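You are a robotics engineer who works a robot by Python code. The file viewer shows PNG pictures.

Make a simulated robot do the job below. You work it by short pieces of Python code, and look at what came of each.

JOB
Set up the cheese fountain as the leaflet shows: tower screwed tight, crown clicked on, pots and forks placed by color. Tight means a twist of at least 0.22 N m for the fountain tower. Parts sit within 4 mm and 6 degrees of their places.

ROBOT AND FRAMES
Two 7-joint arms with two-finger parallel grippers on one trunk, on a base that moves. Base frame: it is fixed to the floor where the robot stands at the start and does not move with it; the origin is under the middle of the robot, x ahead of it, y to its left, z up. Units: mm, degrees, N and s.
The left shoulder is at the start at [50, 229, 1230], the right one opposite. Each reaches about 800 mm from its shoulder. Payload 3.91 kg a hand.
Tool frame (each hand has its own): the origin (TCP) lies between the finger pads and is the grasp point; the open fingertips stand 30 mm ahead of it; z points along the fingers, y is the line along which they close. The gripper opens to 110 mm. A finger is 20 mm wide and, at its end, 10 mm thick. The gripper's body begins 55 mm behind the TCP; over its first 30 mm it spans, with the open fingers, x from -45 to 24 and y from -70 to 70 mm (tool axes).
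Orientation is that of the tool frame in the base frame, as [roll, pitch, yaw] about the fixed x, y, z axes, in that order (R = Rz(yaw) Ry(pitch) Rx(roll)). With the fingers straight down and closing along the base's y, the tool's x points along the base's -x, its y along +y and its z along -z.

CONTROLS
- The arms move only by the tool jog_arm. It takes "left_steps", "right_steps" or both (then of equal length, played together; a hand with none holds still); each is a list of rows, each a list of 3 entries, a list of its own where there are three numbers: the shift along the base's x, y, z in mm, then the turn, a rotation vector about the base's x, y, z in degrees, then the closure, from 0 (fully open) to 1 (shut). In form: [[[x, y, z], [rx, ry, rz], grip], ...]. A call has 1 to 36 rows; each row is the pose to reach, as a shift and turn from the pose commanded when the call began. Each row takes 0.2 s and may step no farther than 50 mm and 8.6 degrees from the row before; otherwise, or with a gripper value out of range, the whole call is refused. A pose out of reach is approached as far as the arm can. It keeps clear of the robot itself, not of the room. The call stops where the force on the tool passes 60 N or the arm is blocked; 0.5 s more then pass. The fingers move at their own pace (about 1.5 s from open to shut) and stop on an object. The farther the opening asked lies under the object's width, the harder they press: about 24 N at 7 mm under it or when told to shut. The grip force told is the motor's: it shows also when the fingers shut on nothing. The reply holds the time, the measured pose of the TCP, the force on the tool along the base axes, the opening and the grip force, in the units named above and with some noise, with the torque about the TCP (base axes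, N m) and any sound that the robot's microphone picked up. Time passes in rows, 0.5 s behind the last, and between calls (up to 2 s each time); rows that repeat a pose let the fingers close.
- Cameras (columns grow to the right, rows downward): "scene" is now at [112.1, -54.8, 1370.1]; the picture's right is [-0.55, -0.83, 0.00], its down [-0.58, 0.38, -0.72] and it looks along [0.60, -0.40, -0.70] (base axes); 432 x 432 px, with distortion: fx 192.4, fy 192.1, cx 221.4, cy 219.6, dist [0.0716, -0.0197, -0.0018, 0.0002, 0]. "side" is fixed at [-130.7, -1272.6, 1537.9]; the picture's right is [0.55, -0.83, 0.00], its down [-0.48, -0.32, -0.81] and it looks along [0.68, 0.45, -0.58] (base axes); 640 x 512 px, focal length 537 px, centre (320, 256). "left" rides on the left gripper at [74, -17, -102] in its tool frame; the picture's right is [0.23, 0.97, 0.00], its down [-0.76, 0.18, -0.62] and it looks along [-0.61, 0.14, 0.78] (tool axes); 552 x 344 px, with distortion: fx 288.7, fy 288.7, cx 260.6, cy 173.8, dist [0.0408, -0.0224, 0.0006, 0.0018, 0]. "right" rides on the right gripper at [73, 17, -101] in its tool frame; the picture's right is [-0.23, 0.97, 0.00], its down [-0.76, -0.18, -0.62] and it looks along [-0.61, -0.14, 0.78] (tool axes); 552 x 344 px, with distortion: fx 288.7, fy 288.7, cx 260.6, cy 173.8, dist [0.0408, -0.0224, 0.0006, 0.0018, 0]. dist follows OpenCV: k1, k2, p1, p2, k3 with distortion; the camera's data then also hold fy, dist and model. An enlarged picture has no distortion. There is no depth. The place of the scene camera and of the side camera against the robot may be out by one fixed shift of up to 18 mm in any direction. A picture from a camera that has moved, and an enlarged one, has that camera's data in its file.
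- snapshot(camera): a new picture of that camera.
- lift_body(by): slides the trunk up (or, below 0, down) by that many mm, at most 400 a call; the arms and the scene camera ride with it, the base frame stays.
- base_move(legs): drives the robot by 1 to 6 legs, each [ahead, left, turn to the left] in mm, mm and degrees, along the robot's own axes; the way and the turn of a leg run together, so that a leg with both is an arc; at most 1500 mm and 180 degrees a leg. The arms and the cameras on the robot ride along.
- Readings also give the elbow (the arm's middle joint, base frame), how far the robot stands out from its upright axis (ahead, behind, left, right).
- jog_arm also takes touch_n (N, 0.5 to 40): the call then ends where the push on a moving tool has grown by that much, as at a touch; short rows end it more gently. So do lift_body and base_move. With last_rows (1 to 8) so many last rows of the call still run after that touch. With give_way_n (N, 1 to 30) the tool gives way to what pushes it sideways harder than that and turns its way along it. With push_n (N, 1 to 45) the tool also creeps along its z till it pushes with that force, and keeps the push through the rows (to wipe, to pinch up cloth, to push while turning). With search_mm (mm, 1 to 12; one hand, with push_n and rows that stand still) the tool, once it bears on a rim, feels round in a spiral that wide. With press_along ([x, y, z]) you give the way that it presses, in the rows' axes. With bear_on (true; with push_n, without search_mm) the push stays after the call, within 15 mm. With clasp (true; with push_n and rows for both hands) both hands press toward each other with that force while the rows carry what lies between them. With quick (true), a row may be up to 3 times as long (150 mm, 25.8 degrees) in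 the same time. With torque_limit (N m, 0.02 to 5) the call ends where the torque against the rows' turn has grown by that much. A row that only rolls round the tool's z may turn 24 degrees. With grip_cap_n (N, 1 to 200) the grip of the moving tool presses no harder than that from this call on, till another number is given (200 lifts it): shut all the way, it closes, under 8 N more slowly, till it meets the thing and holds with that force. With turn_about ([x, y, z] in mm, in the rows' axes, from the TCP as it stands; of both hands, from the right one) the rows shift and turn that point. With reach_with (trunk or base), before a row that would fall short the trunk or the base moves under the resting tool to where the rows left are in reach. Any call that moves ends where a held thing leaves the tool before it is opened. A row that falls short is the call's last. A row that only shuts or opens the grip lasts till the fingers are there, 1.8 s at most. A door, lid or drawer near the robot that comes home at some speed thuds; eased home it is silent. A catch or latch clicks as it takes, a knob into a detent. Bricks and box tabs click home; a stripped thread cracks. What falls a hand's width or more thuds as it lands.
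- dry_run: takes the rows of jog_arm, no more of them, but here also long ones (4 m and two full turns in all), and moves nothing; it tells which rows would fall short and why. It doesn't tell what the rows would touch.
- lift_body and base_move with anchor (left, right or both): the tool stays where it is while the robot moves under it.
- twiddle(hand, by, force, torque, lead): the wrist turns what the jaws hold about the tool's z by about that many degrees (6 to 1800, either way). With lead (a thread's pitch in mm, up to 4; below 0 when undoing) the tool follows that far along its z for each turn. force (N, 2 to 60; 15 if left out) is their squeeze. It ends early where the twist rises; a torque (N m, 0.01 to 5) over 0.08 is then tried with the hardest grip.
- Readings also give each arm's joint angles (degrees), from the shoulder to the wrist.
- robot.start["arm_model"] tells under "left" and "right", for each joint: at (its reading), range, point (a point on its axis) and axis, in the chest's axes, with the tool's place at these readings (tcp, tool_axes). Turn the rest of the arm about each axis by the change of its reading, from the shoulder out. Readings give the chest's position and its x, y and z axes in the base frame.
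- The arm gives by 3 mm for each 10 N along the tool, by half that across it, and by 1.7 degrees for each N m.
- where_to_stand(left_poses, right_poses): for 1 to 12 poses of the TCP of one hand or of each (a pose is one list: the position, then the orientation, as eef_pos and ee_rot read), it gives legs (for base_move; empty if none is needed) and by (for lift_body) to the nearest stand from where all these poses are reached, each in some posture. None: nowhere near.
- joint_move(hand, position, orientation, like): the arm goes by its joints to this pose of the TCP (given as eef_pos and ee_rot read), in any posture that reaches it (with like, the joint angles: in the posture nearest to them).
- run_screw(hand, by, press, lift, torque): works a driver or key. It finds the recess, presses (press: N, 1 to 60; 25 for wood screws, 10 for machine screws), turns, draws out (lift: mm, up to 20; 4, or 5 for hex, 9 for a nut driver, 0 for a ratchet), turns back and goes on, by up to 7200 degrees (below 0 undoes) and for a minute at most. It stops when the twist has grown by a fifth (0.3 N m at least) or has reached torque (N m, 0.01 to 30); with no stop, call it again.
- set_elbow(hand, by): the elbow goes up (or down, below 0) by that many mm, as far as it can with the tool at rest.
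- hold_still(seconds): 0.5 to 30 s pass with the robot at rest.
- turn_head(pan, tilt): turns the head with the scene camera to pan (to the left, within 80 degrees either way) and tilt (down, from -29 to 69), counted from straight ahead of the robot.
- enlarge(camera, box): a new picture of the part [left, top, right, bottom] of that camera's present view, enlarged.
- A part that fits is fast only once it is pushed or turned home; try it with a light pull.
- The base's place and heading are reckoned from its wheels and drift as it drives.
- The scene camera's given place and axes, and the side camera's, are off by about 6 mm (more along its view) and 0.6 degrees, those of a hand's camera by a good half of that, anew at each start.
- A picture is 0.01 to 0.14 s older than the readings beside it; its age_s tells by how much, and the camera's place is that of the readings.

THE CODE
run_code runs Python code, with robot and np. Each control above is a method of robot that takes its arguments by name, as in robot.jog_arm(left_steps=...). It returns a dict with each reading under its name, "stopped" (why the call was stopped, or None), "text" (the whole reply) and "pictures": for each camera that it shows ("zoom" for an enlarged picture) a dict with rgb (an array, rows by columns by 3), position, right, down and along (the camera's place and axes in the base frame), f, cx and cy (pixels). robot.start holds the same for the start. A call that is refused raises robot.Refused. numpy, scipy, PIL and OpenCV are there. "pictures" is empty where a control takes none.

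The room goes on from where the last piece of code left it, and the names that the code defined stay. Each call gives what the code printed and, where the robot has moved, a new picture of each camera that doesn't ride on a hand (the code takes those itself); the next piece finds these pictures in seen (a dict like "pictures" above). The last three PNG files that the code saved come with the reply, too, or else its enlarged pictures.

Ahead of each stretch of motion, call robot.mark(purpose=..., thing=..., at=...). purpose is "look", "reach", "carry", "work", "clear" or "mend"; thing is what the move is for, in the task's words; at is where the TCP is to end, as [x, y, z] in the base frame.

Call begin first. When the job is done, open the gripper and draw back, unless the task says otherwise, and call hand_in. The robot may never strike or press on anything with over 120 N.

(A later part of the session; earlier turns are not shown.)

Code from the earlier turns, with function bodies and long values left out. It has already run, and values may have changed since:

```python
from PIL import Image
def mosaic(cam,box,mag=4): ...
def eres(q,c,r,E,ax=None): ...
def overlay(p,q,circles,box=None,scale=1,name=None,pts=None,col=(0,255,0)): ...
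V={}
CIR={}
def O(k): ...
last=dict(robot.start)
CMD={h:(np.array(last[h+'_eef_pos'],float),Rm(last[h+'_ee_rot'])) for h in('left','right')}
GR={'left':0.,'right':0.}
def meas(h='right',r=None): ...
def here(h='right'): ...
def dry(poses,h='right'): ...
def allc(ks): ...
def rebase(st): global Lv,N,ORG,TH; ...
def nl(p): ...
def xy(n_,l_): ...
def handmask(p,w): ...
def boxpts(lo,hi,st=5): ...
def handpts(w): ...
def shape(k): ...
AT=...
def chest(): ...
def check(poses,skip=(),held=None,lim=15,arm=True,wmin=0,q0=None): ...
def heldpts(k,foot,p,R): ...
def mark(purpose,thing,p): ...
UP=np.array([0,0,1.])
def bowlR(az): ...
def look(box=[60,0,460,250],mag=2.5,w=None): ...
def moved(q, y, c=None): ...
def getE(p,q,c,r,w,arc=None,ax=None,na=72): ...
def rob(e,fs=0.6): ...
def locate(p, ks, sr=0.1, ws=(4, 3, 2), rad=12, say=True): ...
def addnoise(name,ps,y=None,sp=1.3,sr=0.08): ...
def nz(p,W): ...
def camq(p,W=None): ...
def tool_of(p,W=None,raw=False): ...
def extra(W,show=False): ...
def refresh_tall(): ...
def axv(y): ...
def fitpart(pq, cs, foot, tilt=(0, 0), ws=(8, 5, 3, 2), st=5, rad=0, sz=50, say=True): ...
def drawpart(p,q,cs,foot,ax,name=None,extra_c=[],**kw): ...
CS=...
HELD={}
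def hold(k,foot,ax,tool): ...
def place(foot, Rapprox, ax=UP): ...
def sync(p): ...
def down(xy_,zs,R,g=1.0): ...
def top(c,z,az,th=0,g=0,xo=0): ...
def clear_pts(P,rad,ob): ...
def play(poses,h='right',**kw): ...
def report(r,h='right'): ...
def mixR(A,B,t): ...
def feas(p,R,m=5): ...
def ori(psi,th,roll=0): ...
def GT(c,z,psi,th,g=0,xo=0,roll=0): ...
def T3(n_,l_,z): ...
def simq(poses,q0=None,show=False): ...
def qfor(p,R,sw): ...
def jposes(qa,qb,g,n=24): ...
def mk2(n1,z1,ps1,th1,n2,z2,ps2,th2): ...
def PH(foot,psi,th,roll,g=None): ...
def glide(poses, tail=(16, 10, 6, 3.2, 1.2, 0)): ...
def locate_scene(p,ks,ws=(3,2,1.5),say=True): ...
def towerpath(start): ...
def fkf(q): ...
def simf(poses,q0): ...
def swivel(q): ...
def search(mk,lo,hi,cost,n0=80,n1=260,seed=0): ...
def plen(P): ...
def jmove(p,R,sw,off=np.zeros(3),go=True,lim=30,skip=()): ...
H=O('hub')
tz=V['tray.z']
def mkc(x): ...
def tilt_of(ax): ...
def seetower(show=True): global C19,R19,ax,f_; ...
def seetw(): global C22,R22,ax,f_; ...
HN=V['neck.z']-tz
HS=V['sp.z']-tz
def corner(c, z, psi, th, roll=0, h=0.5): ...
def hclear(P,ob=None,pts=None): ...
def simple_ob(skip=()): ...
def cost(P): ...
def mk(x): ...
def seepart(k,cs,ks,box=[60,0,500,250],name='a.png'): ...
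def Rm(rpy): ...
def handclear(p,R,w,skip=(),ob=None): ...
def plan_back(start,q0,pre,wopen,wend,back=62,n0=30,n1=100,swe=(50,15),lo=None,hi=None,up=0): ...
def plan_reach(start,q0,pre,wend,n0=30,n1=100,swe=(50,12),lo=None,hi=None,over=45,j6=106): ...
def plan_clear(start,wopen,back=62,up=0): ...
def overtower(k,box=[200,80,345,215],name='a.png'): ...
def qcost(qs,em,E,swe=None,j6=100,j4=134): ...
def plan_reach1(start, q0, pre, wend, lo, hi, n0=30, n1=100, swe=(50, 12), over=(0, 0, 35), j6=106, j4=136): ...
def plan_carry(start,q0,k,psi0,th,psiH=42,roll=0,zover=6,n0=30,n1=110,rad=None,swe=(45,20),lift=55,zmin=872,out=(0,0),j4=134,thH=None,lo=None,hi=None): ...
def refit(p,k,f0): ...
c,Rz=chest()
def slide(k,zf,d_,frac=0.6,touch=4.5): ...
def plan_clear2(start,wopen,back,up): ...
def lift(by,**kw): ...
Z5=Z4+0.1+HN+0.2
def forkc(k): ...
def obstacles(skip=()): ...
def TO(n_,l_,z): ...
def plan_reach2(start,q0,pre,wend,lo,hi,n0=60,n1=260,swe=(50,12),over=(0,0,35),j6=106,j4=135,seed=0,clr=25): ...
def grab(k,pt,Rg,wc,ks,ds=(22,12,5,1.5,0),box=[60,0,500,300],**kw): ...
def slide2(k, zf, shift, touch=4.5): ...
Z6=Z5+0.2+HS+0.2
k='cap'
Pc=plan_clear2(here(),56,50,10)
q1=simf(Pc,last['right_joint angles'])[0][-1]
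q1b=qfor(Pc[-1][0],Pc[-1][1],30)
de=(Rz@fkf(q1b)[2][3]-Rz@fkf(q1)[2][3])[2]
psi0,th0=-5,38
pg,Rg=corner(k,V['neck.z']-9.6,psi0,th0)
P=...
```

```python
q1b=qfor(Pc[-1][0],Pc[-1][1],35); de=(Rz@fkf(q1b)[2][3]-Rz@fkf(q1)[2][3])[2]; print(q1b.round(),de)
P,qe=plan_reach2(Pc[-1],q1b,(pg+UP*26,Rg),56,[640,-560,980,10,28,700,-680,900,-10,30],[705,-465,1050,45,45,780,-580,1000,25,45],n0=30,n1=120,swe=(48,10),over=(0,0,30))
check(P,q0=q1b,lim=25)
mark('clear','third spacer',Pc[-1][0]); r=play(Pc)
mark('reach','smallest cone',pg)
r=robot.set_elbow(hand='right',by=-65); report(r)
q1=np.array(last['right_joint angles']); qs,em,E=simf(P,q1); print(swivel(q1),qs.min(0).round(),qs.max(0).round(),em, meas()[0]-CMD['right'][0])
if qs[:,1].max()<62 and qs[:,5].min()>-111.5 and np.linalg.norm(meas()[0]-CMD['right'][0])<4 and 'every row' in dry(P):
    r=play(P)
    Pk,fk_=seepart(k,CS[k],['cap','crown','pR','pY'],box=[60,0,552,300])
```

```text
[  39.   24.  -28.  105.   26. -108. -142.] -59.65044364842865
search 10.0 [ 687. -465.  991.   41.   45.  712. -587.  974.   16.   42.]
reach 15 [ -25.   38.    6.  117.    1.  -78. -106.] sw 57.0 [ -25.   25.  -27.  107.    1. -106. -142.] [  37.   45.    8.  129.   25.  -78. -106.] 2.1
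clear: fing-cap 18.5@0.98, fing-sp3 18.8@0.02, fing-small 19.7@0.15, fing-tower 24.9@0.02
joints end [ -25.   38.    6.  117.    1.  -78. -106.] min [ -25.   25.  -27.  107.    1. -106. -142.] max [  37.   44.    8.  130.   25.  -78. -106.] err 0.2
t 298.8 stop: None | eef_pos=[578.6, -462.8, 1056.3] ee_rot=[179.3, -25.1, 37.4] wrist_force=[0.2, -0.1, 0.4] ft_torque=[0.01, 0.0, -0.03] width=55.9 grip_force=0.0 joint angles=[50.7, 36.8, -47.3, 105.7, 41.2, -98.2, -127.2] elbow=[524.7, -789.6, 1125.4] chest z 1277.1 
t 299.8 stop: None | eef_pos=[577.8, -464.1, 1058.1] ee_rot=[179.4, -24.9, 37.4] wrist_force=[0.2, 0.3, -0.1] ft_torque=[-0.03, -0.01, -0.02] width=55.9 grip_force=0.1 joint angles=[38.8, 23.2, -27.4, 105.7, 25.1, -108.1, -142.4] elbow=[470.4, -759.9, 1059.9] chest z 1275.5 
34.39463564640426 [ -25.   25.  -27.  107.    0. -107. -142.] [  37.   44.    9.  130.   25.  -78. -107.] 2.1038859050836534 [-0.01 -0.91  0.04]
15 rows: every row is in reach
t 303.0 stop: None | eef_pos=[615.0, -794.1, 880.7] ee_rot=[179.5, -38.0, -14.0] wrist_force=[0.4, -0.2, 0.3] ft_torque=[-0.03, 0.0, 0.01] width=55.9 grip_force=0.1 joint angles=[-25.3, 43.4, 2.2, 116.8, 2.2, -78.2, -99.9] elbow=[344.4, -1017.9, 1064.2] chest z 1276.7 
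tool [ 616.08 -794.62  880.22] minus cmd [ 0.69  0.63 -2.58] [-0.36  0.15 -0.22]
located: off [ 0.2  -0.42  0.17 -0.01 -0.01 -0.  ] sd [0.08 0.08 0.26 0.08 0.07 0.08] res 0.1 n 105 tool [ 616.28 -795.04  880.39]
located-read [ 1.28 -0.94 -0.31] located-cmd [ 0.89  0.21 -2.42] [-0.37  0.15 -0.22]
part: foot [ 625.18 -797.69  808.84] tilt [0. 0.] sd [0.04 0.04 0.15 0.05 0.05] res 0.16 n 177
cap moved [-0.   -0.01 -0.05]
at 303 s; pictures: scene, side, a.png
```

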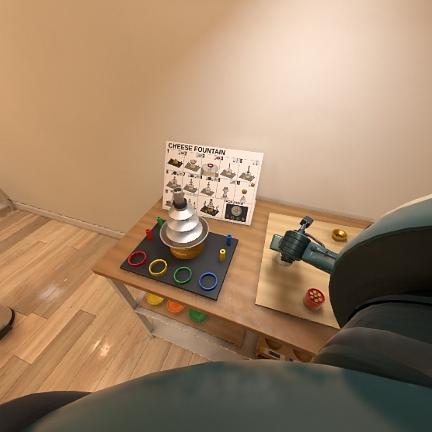

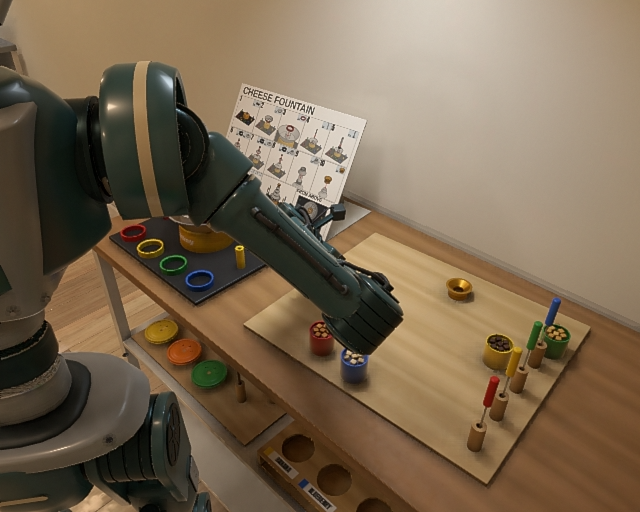

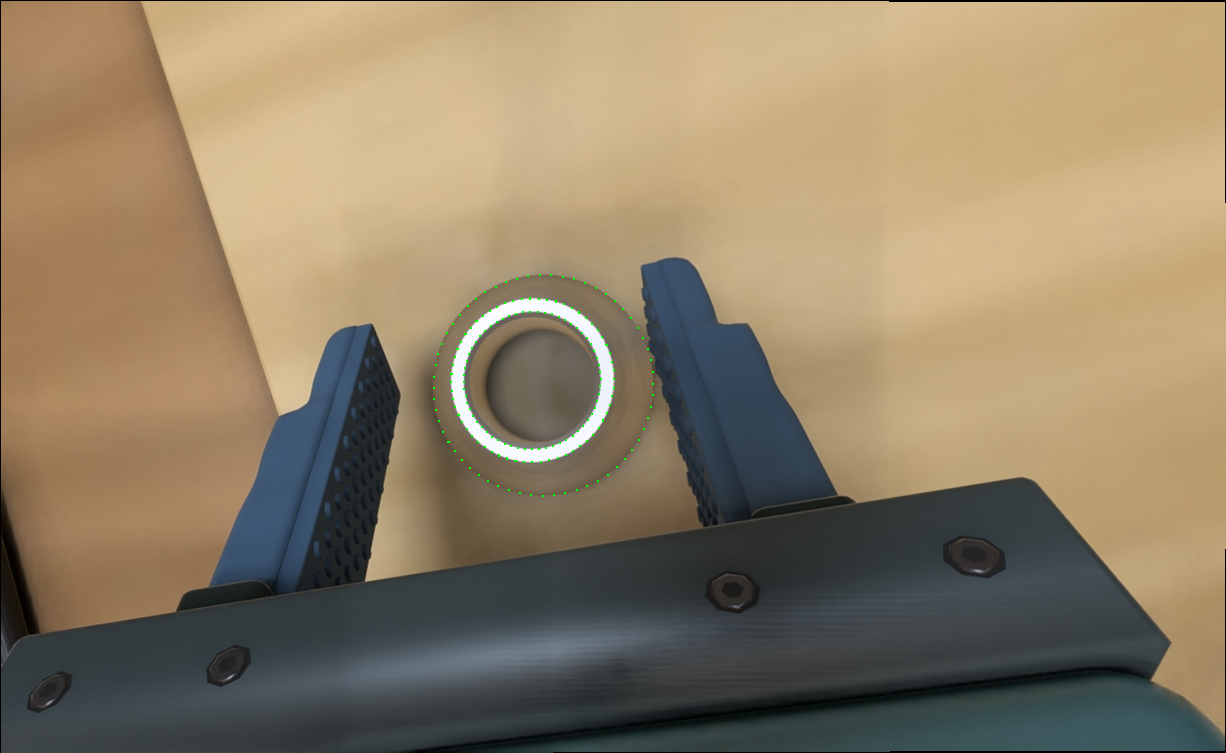

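```python
CMD['right']=(CMD['right'][0]+[0.6,0.1,-2.0],CMD['right'][1])
Pg,f,ax=grab(k,pg+[0,0,0.3],Rg,30,['cap'],ds=(19,10,4,1.2,0))
hold(k,f,UP,Pg['tool']); print(HELD['foot'])
P,qe=plan_carry(here(),last['right_joint angles'],k,psi0,th0,psiH=42,zmin=930,swe=(35,6),j4=135,lift=70,lo=[680,-650,930,-10,660,10],hi=[830,-540,1040,55,730,50])
check(P,held=HELD['pts'],wmin=40); dry(P)
Pd=down(H,np.linspace(V['tw.z']+6,Z6,15),P[-1][1],GR['right']); check(Pd,q0=qe,wmin=40)
```

```text
clear: 
joints end [-25.  42.   0. 113.   0. -74. -99.] min [ -26.   42.    0.  113.    0.  -77. -100.] max [-25.  43.   2. 116.   2. -74. -99.] err 0.2
t 304.8 stop: None | eef_pos=[613.4, -795.3, 858.5] ee_rot=[179.6, -38.0, -14.0] wrist_force=[0.0, -0.2, 0.1] ft_torque=[0.0, -0.02, 0.0] width=39.0 grip_force=21.5 joint angles=[-24.8, 42.0, -0.2, 113.3, -0.2, -75.1, -98.7] elbow=[338.8, -1016.3, 1060.5] chest z 1276.8 
tool [ 614.7  -794.96  857.65] minus cmd [-0.7   0.29  0.54] [-0.29  0.1  -0.23]
located: off [-0.17  0.11 -0.01 -0.01 -0.01  0.  ] sd [0.06 0.07 0.25 0.08 0.08 0.08] res 0.1 n 71 tool [ 614.53 -794.85  857.64]
located-cmd [-0.86  0.4   0.54]
part: foot [ 625.16 -797.65  808.82] tilt [0.07 0.1 ] sd [0.1  0.16 0.2  0.35 0.23] res 0.13 n 139
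cap moved [-0.03  0.04 -0.07]
[-21.39  -0.15  45.24]
search 12.1 [ 689. -540.  956.   17.  688.   50.]
carry 19 [  49.   26.  -33.  104.   23. -103. -136.] sw 41.0 [ -26.   26.  -33.  104.    1. -106. -140.] [ 50.  48.   6. 133.  34. -75. -99.] 1.0
clear: held-table 7.4@0.0, held-tower 9.0@0.98
joints end [  49.   26.  -33.  104.   23. -103. -137.] min [ -26.   26.  -33.  104.    1. -106. -140.] max [ 50.  48.   6. 133.  34. -75. -99.] err 0.2
19 rows: every row is in reach
clear: fing-tower 5.2@0.93
joints end [  43.   27.  -35.  104.   20.  -96. -135.] min [  43.   26.  -35.  104.   20. -103. -136.] max [  49.   27.  -33.  104.   23.  -96. -135.] err 0.2
at 305 s; pictures: scene, side, b.png
```

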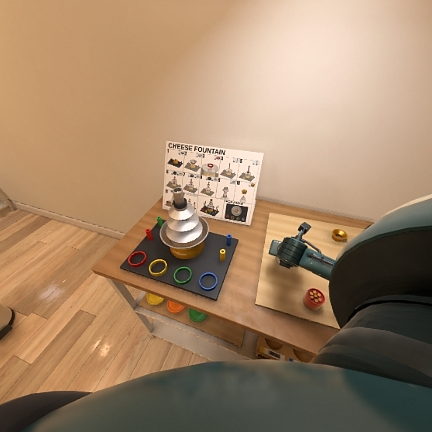

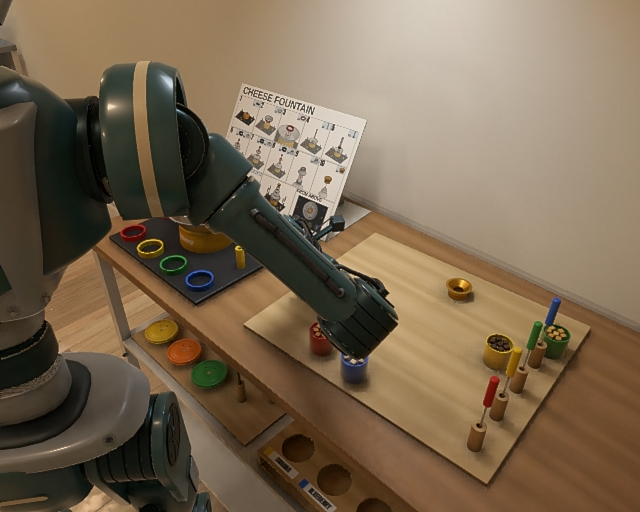

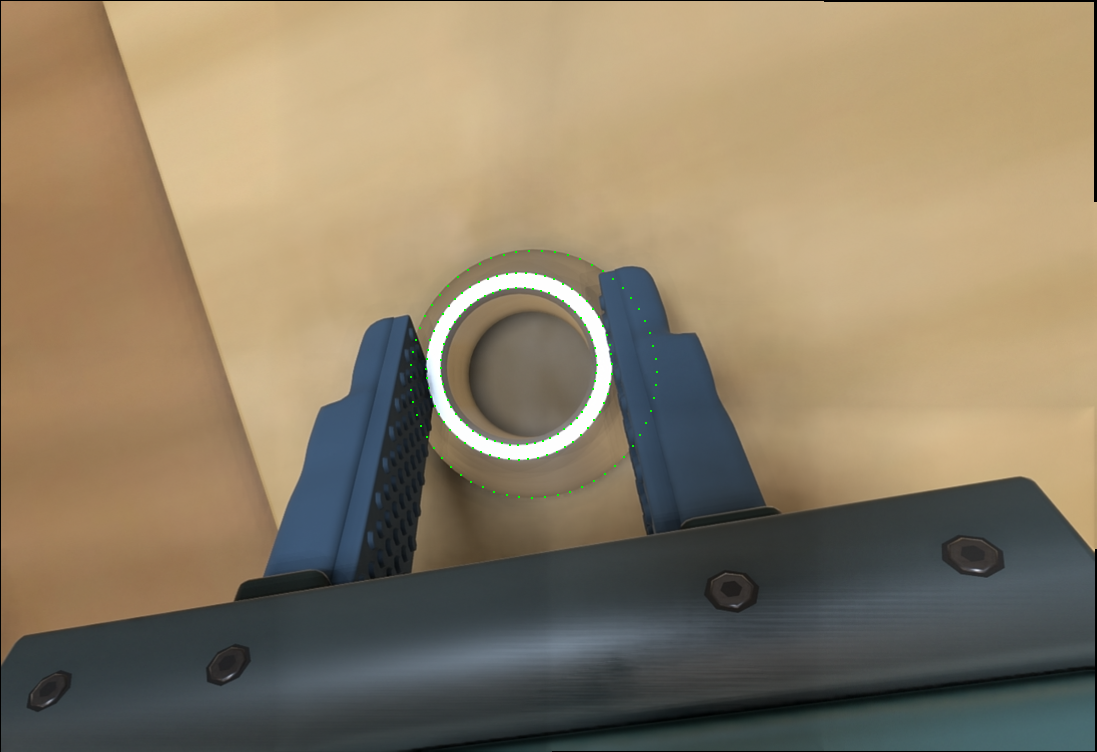

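```python
mark('carry','smallest cone',place([*H,Z6],P[-1][1])[0]); r=play(P); d_=overtower(k)
```

```text
t 308.9 stop: None | eef_pos=[610.2, -437.0, 1126.3] ee_rot=[179.3, -38.1, 33.3] wrist_force=[-0.1, -0.7, -0.3] ft_torque=[0.0, -0.01, 0.0] width=39.0 grip_force=22.7 joint angles=[51.5, 29.3, -37.8, 104.6, 26.0, -101.4, -132.2] elbow=[514.2, -754.9, 1118.3] chest z 1277.4 
tool [ 611.93 -437.3  1126.82] minus cmd [1.3  0.13 0.35] [-0.03 -0.24 -0.26]
part: foot [ 621.45 -431.33 1078.07] tilt [ 0.26 -0.1 ] sd [0.06 0.09 0.13 0.21 0.14] res 0.27 n 133
inliers 130 part-tower [0.14 0.32 5.13] cmd part-tower [0. 0. 6.] slip [0.02 0.14 0.04] read-cmd [-0.43  0.43 -0.17]
at 309 s; pictures: scene, side, a.png
```

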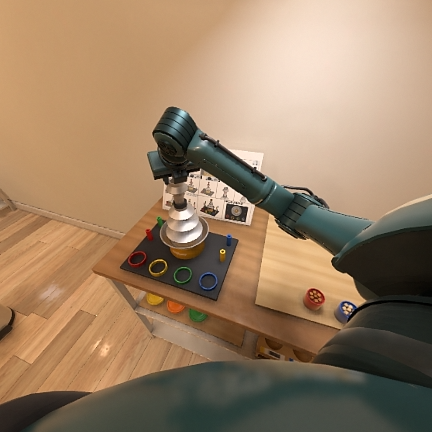

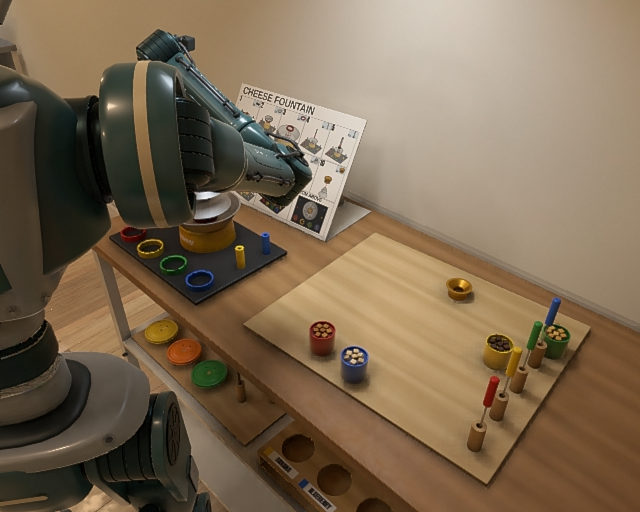

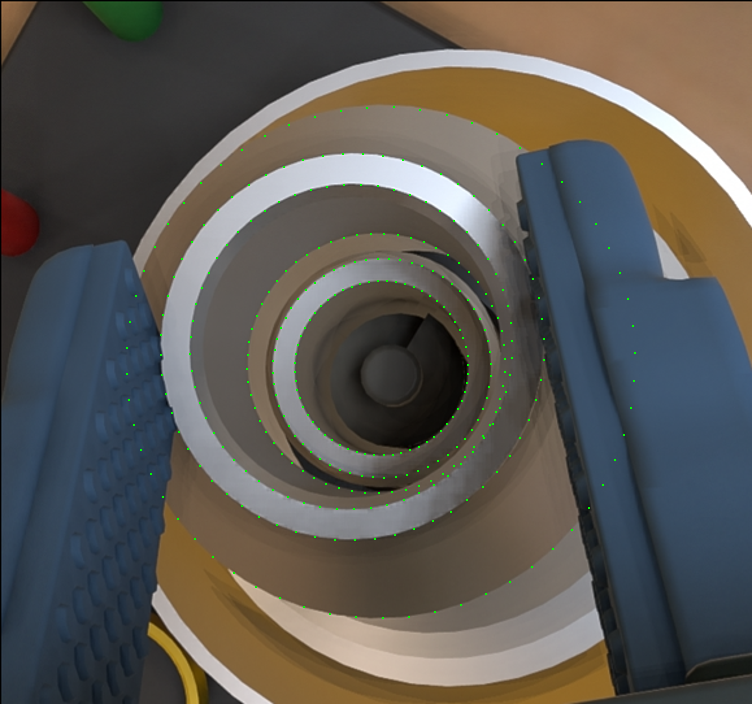

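```python
off=np.array([0.2,0.7,-0.4]); CMD['right']=(CMD['right'][0]+off,CMD['right'][1])
Pq=slide(k,Z6,d_-off,frac=0.3,touch=5.5)
```

```text
t 312.6 stop: stopped in row 10 (right hand): the force on the tool changed by as much as was asked; the commanded pose now lies on the row's line, as far along as the tool got | eef_pos=[609.0, -437.8, 1079.0] ee_rot=[179.4, -38.3, 33.1] wrist_force=[0.9, 0.8, 1.1] ft_torque=[0.06, -0.04, -0.01] width=39.0 grip_force=22.2 joint angles=[46.2, 30.6, -40.0, 104.2, 23.2, -95.1, -130.3] elbow=[502.7, -773.4, 1100.4] chest z 1277.3 
  off by [-1.64 -0.43  3.92] 0.48
foot read [ 618.61 -431.93 1030.24] want 1029.7569273467336
tool [ 610.03 -437.47 1079.23] minus cmd [1.03 0.33 0.23] [ 0.04 -0.08  0.16]
located: off [-0.49 -0.48 -0.75 -0.02  0.01  0.03] sd [0.27 0.26 0.27 0.06 0.06 0.04] res 0.14 n 313 tool [ 609.54 -437.95 1078.48]
foot seen [ 619.19 -432.02 1029.73] [ 619.9  -431.54]
seen-line [-1.1  -0.58 -0.26]
at 313 s; pictures: scene, side, a.png
```

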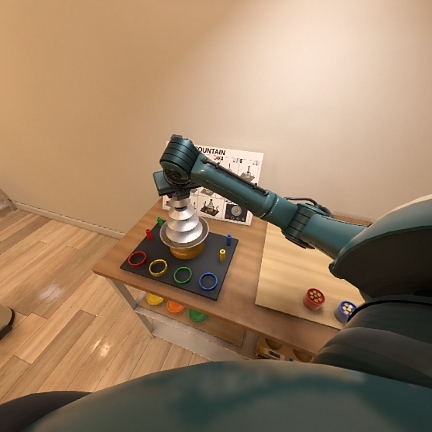

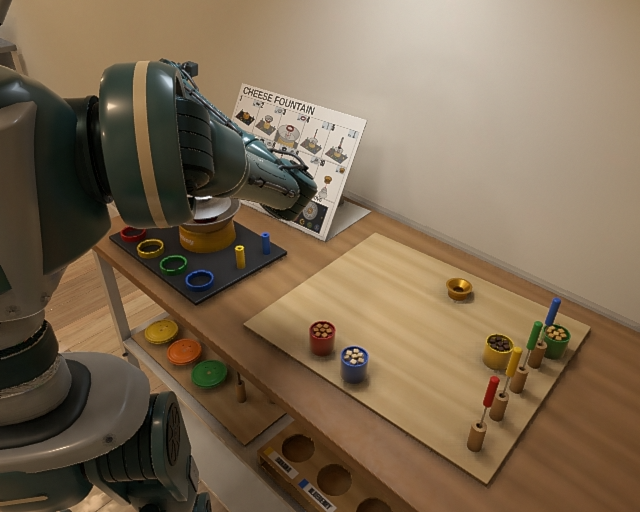

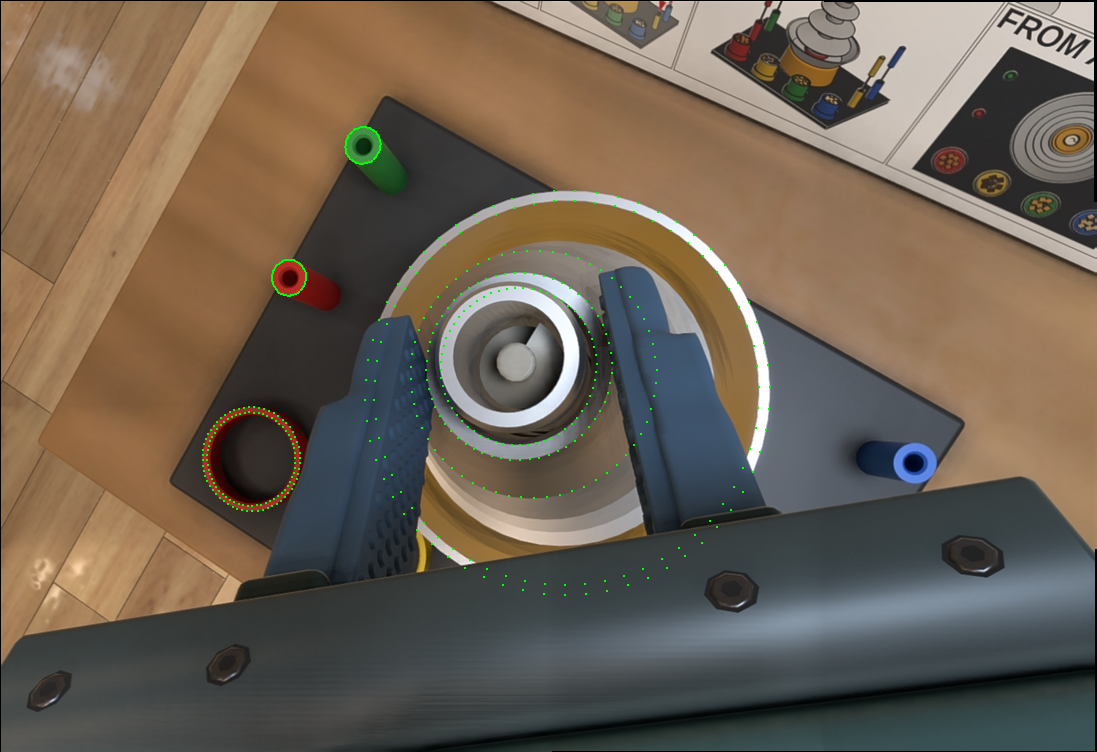

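```python
CMD['right']=(CMD['right'][0]+[-0.7,-0.4,0],CMD['right'][1])
AT['cap']=np.array([*H,Z6+0.1])
Sd=mosaic('side',[430,265,490,313],6); Sd['st']='S0'
c=O('crown'); a=overlay(Sd,camq(Sd),[(np.r_[c,tz],21),(np.r_[c,V['crown.z']],27),(np.r_[c,V['crown.z']],23.5)],scale=1.2)
Lf=mosaic('side',[285,150,350,200],6); b=Image.fromarray(Lf['rgb'])
im=Image.new('RGB',(a.size[0]+b.size[0],max(a.size[1],b.size[1]))); im.paste(a,(0,0)); im.paste(b,(a.size[0],0)); im.save('a.png')
k='crown'; print(CIR[k])
for psi in(-40,-25,-10,5): p,R=corner(k,V['crown.z']-11,psi,32); print(psi,handclear(p,R,68,(k,)),feas(p,R))
psi0,th0=-20,32
pg,Rg=corner(k,V['crown.z']-11,psi0,th0)
Pc=plan_clear2(here(),56,42,16); q1=simf(Pc,last['right_joint angles'])[0][-1]; print(q1,swivel(q1))
P,qe=plan_reach2(Pc[-1],q1,(pg+UP*26,Rg),68,[640,-560,980,0,28,720,-800,900,-20,28],[720,-460,1110,50,50,880,-600,1040,35,45],n0=40,n1=180,swe=(50,12),over=(0,0,35))
check(Pc+P,lim=22); t_=dry(Pc+P)
```

```text
[('crown', 'crown.z', 'crown.ro', None)]
-40 [('pY', (117.6, 'fing')), ('pG', (143.7, 'fing'))] d 533 sw -20..130 at 50: [  -5.   44.   24.   66.   13.  -69. -114.] ez 1059
-25 [('pY', (105.1, 'rail')), ('pG', (140.3, 'fing'))] d 522 sw -5..130 at 50: [ -10.   42.   30.   70.   18.  -63. -130.] ez 1054
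-10 [('pY', (92.5, 'rail')), ('pG', (139.3, 'fing'))] d 519 sw -20..130 at 50: [ -14.   41.   35.   71.   26.  -57. -150.] ez 1053
5 [('pY', (88.2, 'rail')), ('pG', (126.6, 'rail'))] d 524 sw -20..130 at 65: [ -23.   48.   31.   69.   45.  -47. -165.] ez 1085
[  44.41   32.44  -38.91  113.88   24.59 -101.76 -127.34] 47.7894721053258
search 15.4 [ 714. -555. 1090.   28.   28.  803. -725. 1036.    8.   42.]
reach 21 [ -19.   49.   28.   75.   27.  -62. -129.] sw 62.0 [ -35.   33.  -38.   75.   25. -105. -131.] [  44.   66.   40.  132.   45.  -62. -119.] 2.7
clear: fing-cap 6.3@0.0, fing-tower 13.1@0.03, fing-crown 16.9@0.99, fing-sp3 20.6@0.0
joints end [ -18.   48.   29.   75.   26.  -62. -130.] min [ -34.   31.  -40.   75.   24. -105. -132.] max [  46.   66.   40.  132.   45.  -62. -120.] err 0.2
26 rows: every row is in reach
at 313 s; pictures: scene, side, a.png
```

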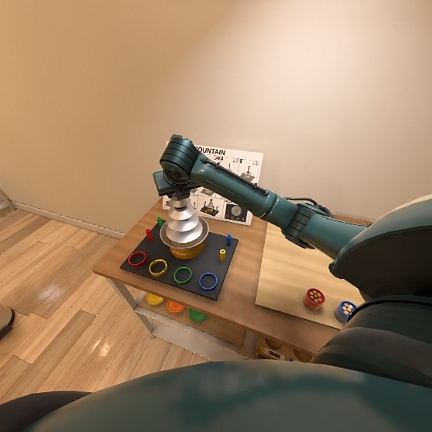

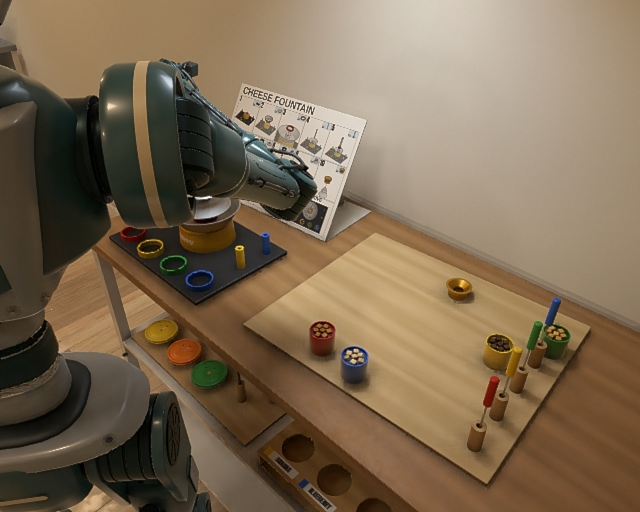

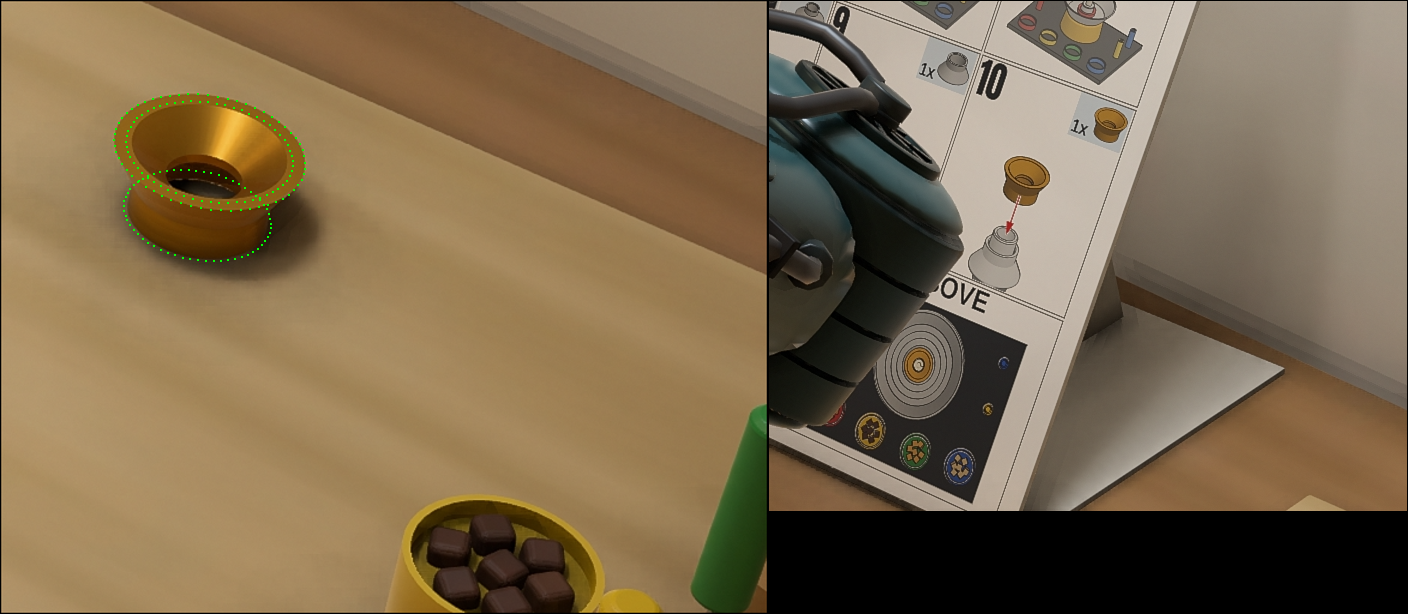

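```python
HC=V['crown.z']-tz
CS['crown']=[(HC,26.95,None),(HC,22.2,None)]
mark('clear','smallest cone',Pc[-1][0]); r=play(Pc)
mark('reach','crown',pg); r=play(P)
Pk,fk_=seepart(k,CS[k],['crown','pY','pG'],box=[60,0,552,300])
```

```text
t 314.1 stop: None | eef_pos=[572.7, -461.8, 1096.2] ee_rot=[179.1, -37.8, 33.5] wrist_force=[-0.6, 0.5, -0.2] ft_torque=[0.0, -0.03, 0.01] width=56.1 grip_force=0.0 joint angles=[44.9, 32.4, -39.5, 114.3, 24.6, -102.7, -126.7] elbow=[503.7, -781.7, 1097.9] chest z 1277.4 
t 318.6 stop: None | eef_pos=[760.4, -1007.7, 877.4] ee_rot=[179.4, -32.1, -28.9] wrist_force=[0.2, -0.6, -0.2] ft_torque=[0.01, -0.01, -0.01] width=68.6 grip_force=0.0 joint angles=[-18.5, 47.3, 29.3, 75.9, 25.7, -62.5, -130.0] elbow=[380.5, -1013.2, 1080.8] chest z 1278.1 
tool [  762.18 -1006.42   877.44] minus cmd [-0.05 -0.51 -0.91] [-0.31  0.22 -0.26]
located: off [-0.36 -0.53 -0.05 -0.   -0.   -0.  ] sd [0.09 0.09 0.24 0.08 0.08 0.08] res 0.1 n 72 tool [  761.83 -1006.95   877.39]
located-read [ 1.43  0.75 -0.01] located-cmd [-0.41 -1.04 -0.96] [-0.31  0.22 -0.26]
part: foot [  768.31 -1009.25   808.68] tilt [-0.  0.] sd [0.05 0.05 0.15 0.05 0.05] res 0.38 n 143
crown moved [ 0.02  0.01 -0.21]
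at 319 s; pictures: scene, side, a.png
```

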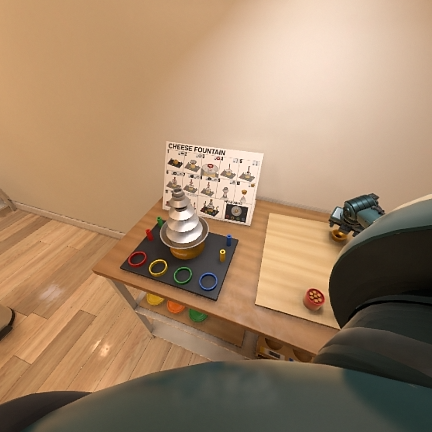

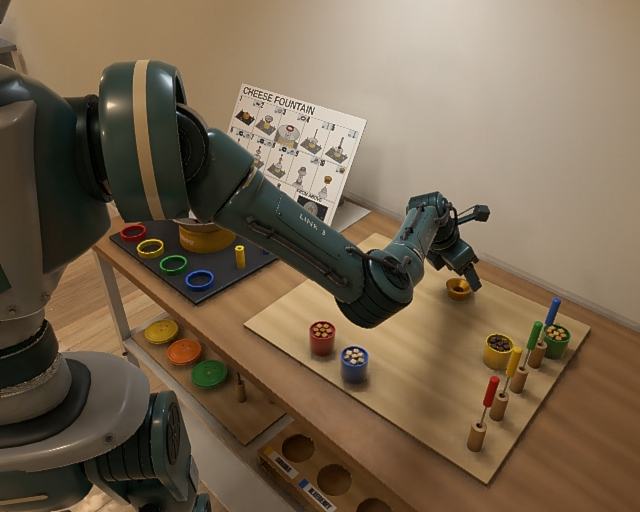

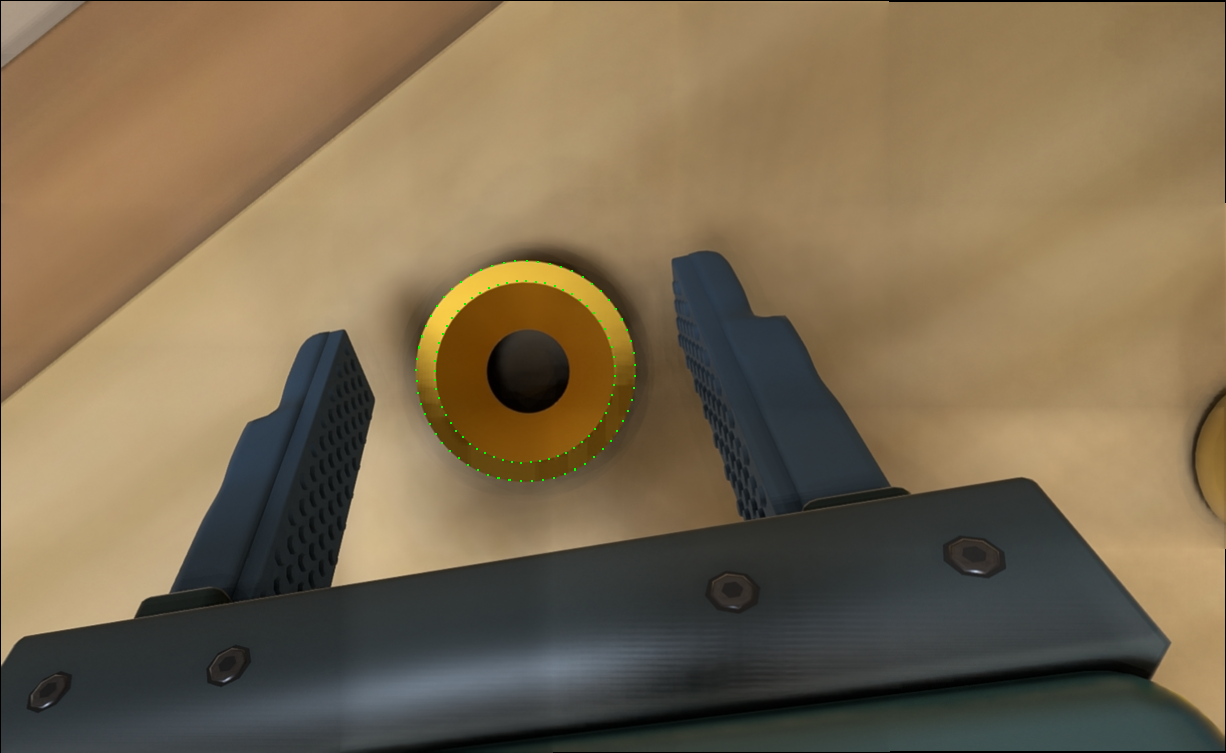

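```python
CS['crown']=[(HC,26.95,None),(HC,22.0,None)]
a=Rg[:,2].copy(); a[2]=0; a/=np.linalg.norm(a)
CMD['right']=(CMD['right'][0]+[-0.3,-0.7,-0.7],CMD['right'][1])
Pg,f,ax=grab(k,pg-3*UP-1.5*a,Rg,43,['crown'],ds=(23,12,5,1.5,0))
print(tilt_of(ax))
```

```text
clear: fing-table 9.7@0.67
joints end [ -15.   46.   26.   71.   24.  -58. -130.] min [ -18.   46.   26.   71.   24.  -61. -130.] max [ -15.   47.   29.   75.   26.  -58. -130.] err 0.1
t 320.5 stop: None | eef_pos=[761.7, -1004.9, 850.3] ee_rot=[179.5, -32.1, -28.9] wrist_force=[0.5, -0.1, 0.4] ft_torque=[0.01, 0.0, -0.02] width=51.9 grip_force=20.5 joint angles=[-15.9, 46.0, 25.9, 71.2, 24.1, -58.3, -129.6] elbow=[383.3, -1005.6, 1071.5] chest z 1278.1 
tool [  762.64 -1005.95   849.23] minus cmd [ 1.71 -0.76 -0.11] [-0.32  0.19 -0.22]
located: off [-0.9   0.47 -0.03 -0.   -0.   -0.  ] sd [0.06 0.07 0.21 0.08 0.08 0.08] res 0.17 n 52 tool [  761.74 -1005.48   849.2 ]
located-cmd [ 0.82 -0.3  -0.14]
part: foot [  768.29 -1009.3    808.58] tilt [-0.29 -0.1 ] sd [0.29 0.29 0.19 0.79 0.81] res 0.24 n 120
crown moved [ 0.   -0.04 -0.31]
[-0.29 -0.1 ]
at 321 s; pictures: scene, side, b.png
```

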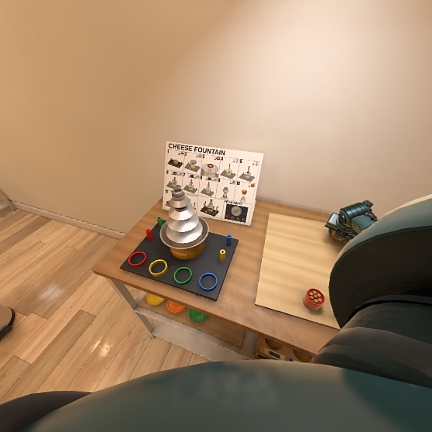

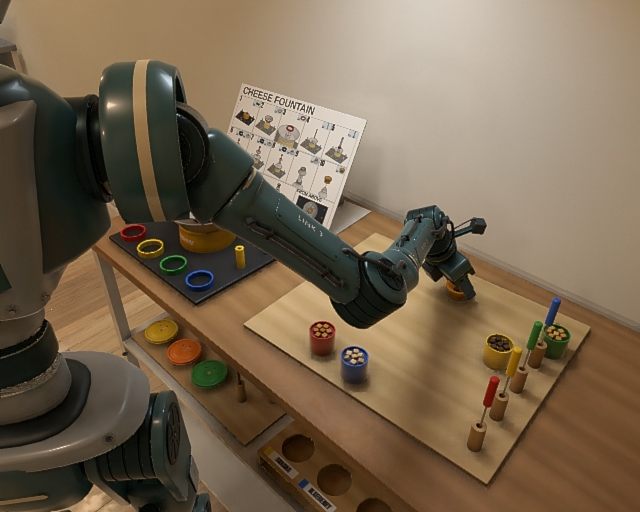

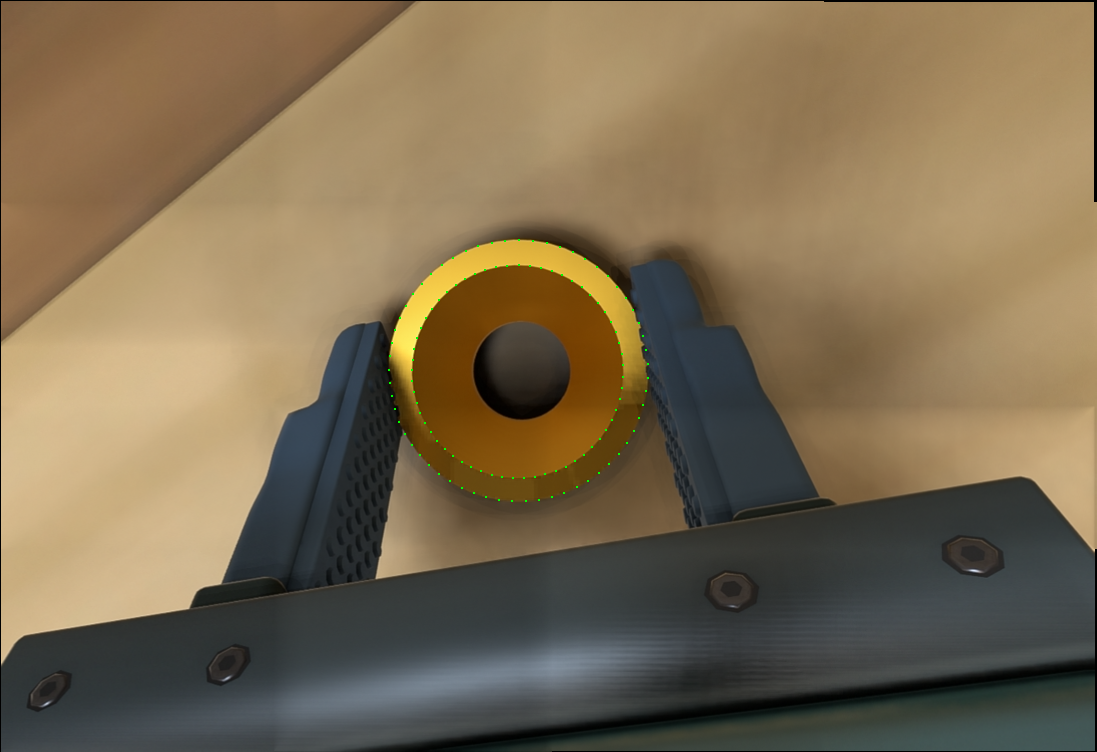

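```python
hold(k,f,UP,Pg['tool']); print(HELD['foot'])
best=[]
for h in(10,12,14,16,18):
    for r_ in(10.5,10.8,11,11.2,11.5):
        c=f+UP*h; E=getE(Pg,Pg['q'],c,r_,4,None,UP)
        if len(E)>30: best.append((float(np.mean(np.abs(eres(Pg['q'],c,r_,E,UP)))),h,r_,len(E)))
print(sorted(best)[:6])
P,qe=plan_carry(here(),last['right_joint angles'],k,psi0,th0,psiH=44,zmin=930,swe=(42,6),j4=135,lift=60,lo=[700,-750,930,-10,660,10],hi=[860,-560,1060,55,735,55])
check(P,held=HELD['pts'],wmin=52,lim=22); dry(P)
Pd=down(H,np.linspace(V['tw.z']+6,1057,5),P[-1][1],GR['right']); check(Pd,q0=qe,wmin=52)
```

```text
[-15.09  -0.13  38.47]
[(0.2953575031472895, 10, 11, 72), (0.5055914523724009, 12, 10.8, 72), (0.6777150054824433, 12, 11, 72), (0.8719800612210142, 10, 11.2, 72), (0.8905847195160762, 10, 10.8, 72), (1.0702077510545187, 14, 10.8, 72)]
search 16.5 [ 796. -569. 1004.   25.  728.   43.]
carry 23 [  52.   28.  -35.  100.   30. -103. -137.] sw 44.0 [ -23.   28.  -35.   72.   25. -106. -139.] [  53.   59.   32.  118.   40.  -59. -130.] 1.0
clear: held-table 7.9@0.0, held-tower 9.7@0.99, fing-table 17.9@0.0, held-cap 20.3@0.99, fing-tower 20.4@0.99
joints end [  52.   28.  -35.  100.   30. -103. -137.] min [ -23.   28.  -35.   72.   25. -106. -139.] max [  53.   58.   32.  118.   39.  -59. -130.] err 0.2
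23 rows: every row is in reach
clear: fing-cap 11.1@0.8, fing-tower 11.2@0.8
joints end [  50.   28.  -36.  100.   29. -100. -137.] min [  50.   28.  -36.  100.   29. -103. -137.] max [  52.   28.  -35.  100.   30. -100. -137.] err 0.2
at 321 s; pictures: scene, side
```

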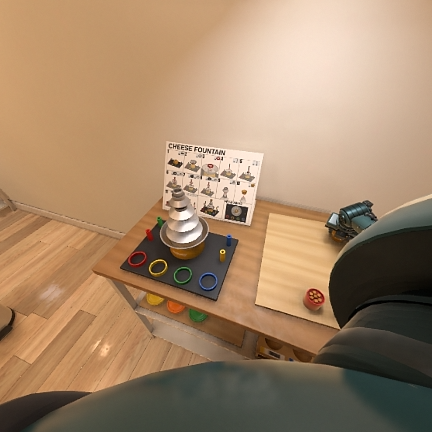

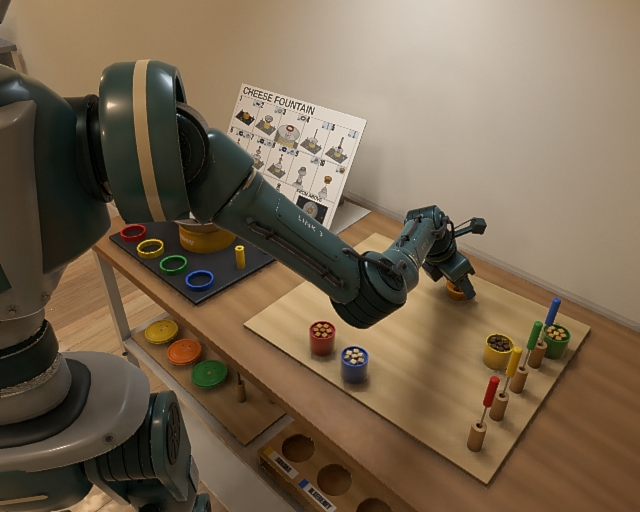

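```python
CS['crown']=[(HC,26.95,None),(HC,22.0,None),(10,11,None)]
mark('carry','crown',place([*H,V['tw.z']-10],P[-1][1])[0]); r=play(P)
Pq=look([60,0,500,300]); locate(Pq,['b2','hR','rR','hG','hB'],0.08,rad=10); t,R=Pq['tool']; print('foot seen',t+R@HELD['foot'],H,'loc-cmd',t-CMD['right'][0],'read-cmd',meas()[0]-CMD['right'][0])
f2,ax2=fitpart([(Pq,Pq['q'])],CS[k],t+R@HELD['foot'],ws=(5,3,2),st=5,sz=1)
drawpart(Pq,Pq['q'],CS[k],f2,ax2,'a.png',allc(['b2','hG','hR','rR','hB']))
S=mosaic('scene',[150,160,210,220],6); S['st']='Ac'
overlay(S,camq(S),[(f2,21,ax2),(f2+HC*ax2,27,ax2),(np.r_[H,V['tw.z']-1.5],15),(np.r_[H,Z6+HN],20)],name='b.png',scale=2)
```

```text
t 325.4 stop: None | eef_pos=[613.1, -435.8, 1119.0] ee_rot=[179.4, -31.8, 35.5] wrist_force=[0.8, -0.1, -0.8] ft_torque=[0.01, 0.01, 0.01] width=51.3 grip_force=23.8 joint angles=[53.8, 29.1, -37.8, 100.2, 32.4, -102.8, -134.9] elbow=[516.4, -748.6, 1128.2] chest z 1277.1 
tool [ 612.32 -438.62 1118.9 ] minus cmd [-1.3  -2.84  0.64] [-0.13 -0.04 -0.05]
located: off [ 0.26  1.8   0.2  -0.05  0.04  0.08] sd [0.27 0.29 0.14 0.05 0.06 0.02] res 0.16 n 384 tool [ 612.58 -436.81 1119.1 ]
foot seen [ 618.86 -432.7  1078.47] [ 619.9  -431.54] loc-cmd [-1.04 -1.04  0.83] read-cmd [-0.52 -0.02  0.73]
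part: foot [ 618.59 -432.13 1078.  ] tilt [1.49 0.06] sd [0.14 0.12 0.16 0.37 0.44] res 0.26 n 183
at 325 s; pictures: scene, side, a.png, b.png
```

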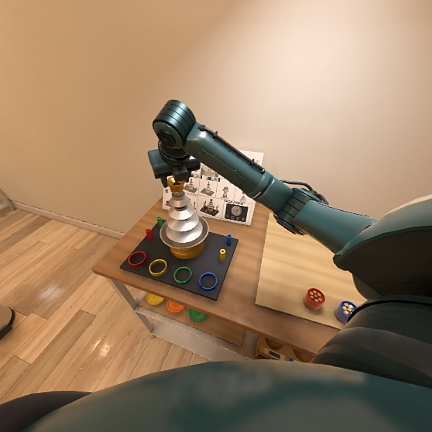

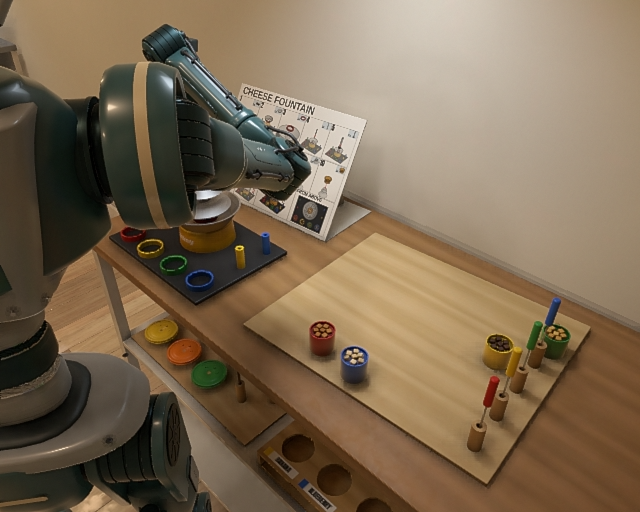

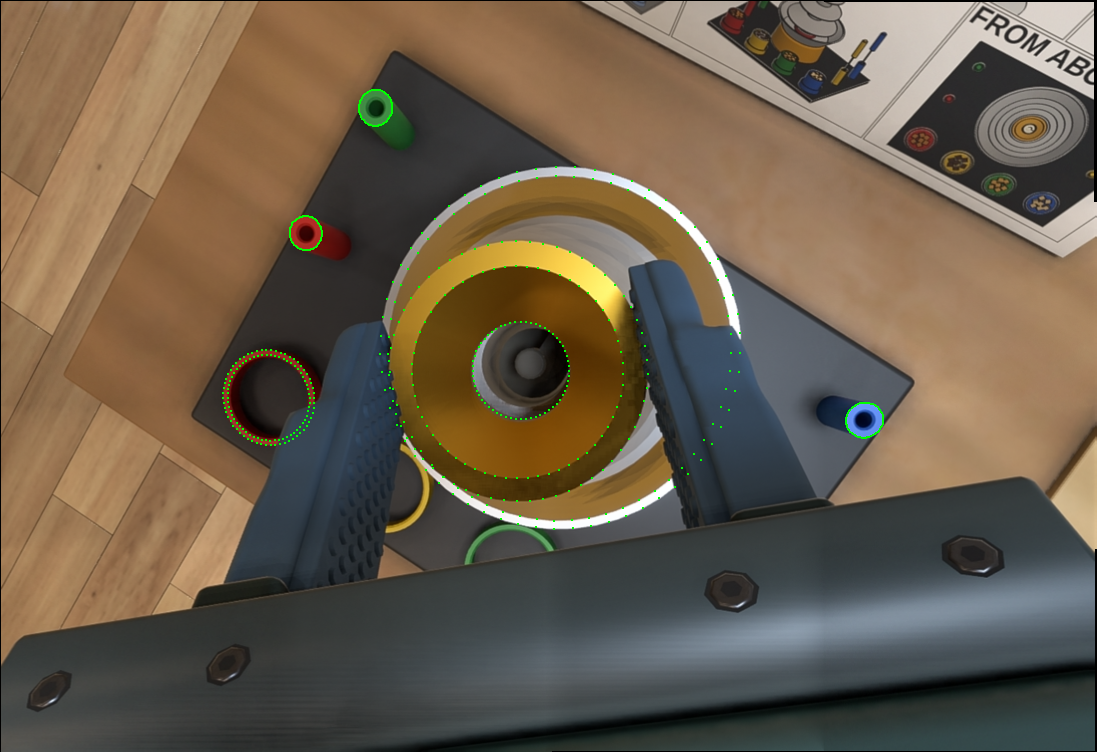

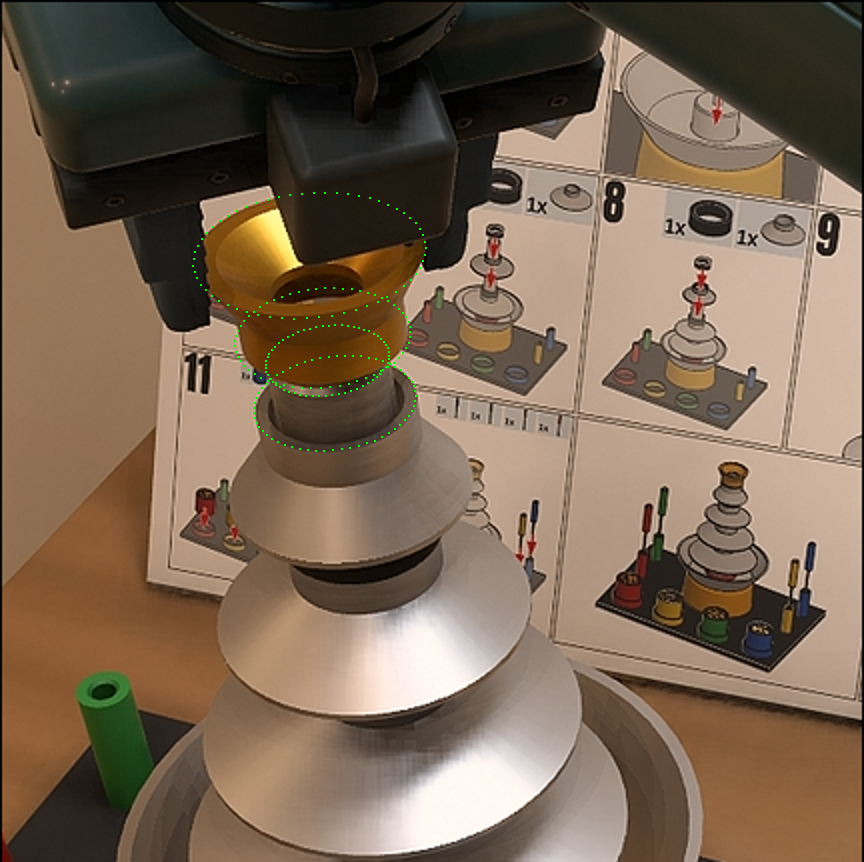

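```python
Zp=look([225,105,315,195],6); qz=camq(Zp); t_,R_=tool_of(Zp)
fz,axz=fitpart([(Zp,qz)],CS[k],t_+R_@HELD['foot'],ws=(6,4,2),st=1,sz=1)
c0_=np.r_[fz[:2]+[1.2,1.0],fz[2]-6.6]
th_=np.linspace(0,2*np.pi,120,endpoint=False)
E=getE(Zp,qz,c0_,10.9,10,None,UP); print(np.shape(E))
overlay(Zp,qz,[(fz+10*axz,11,axz),(c0_,10.9)],name='a.png',scale=1.6)
```

```text
tool [ 612.32 -438.62 1118.9 ] minus cmd [-1.3  -2.84  0.64] [-0.13 -0.04 -0.05]
part: foot [ 618.18 -434.1  1077.89] tilt [1.01 0.64] sd [0.06 0.05 0.08 0.16 0.18] res 0.31 n 153
(71, 5)
at 325 s; pictures: a.png
```

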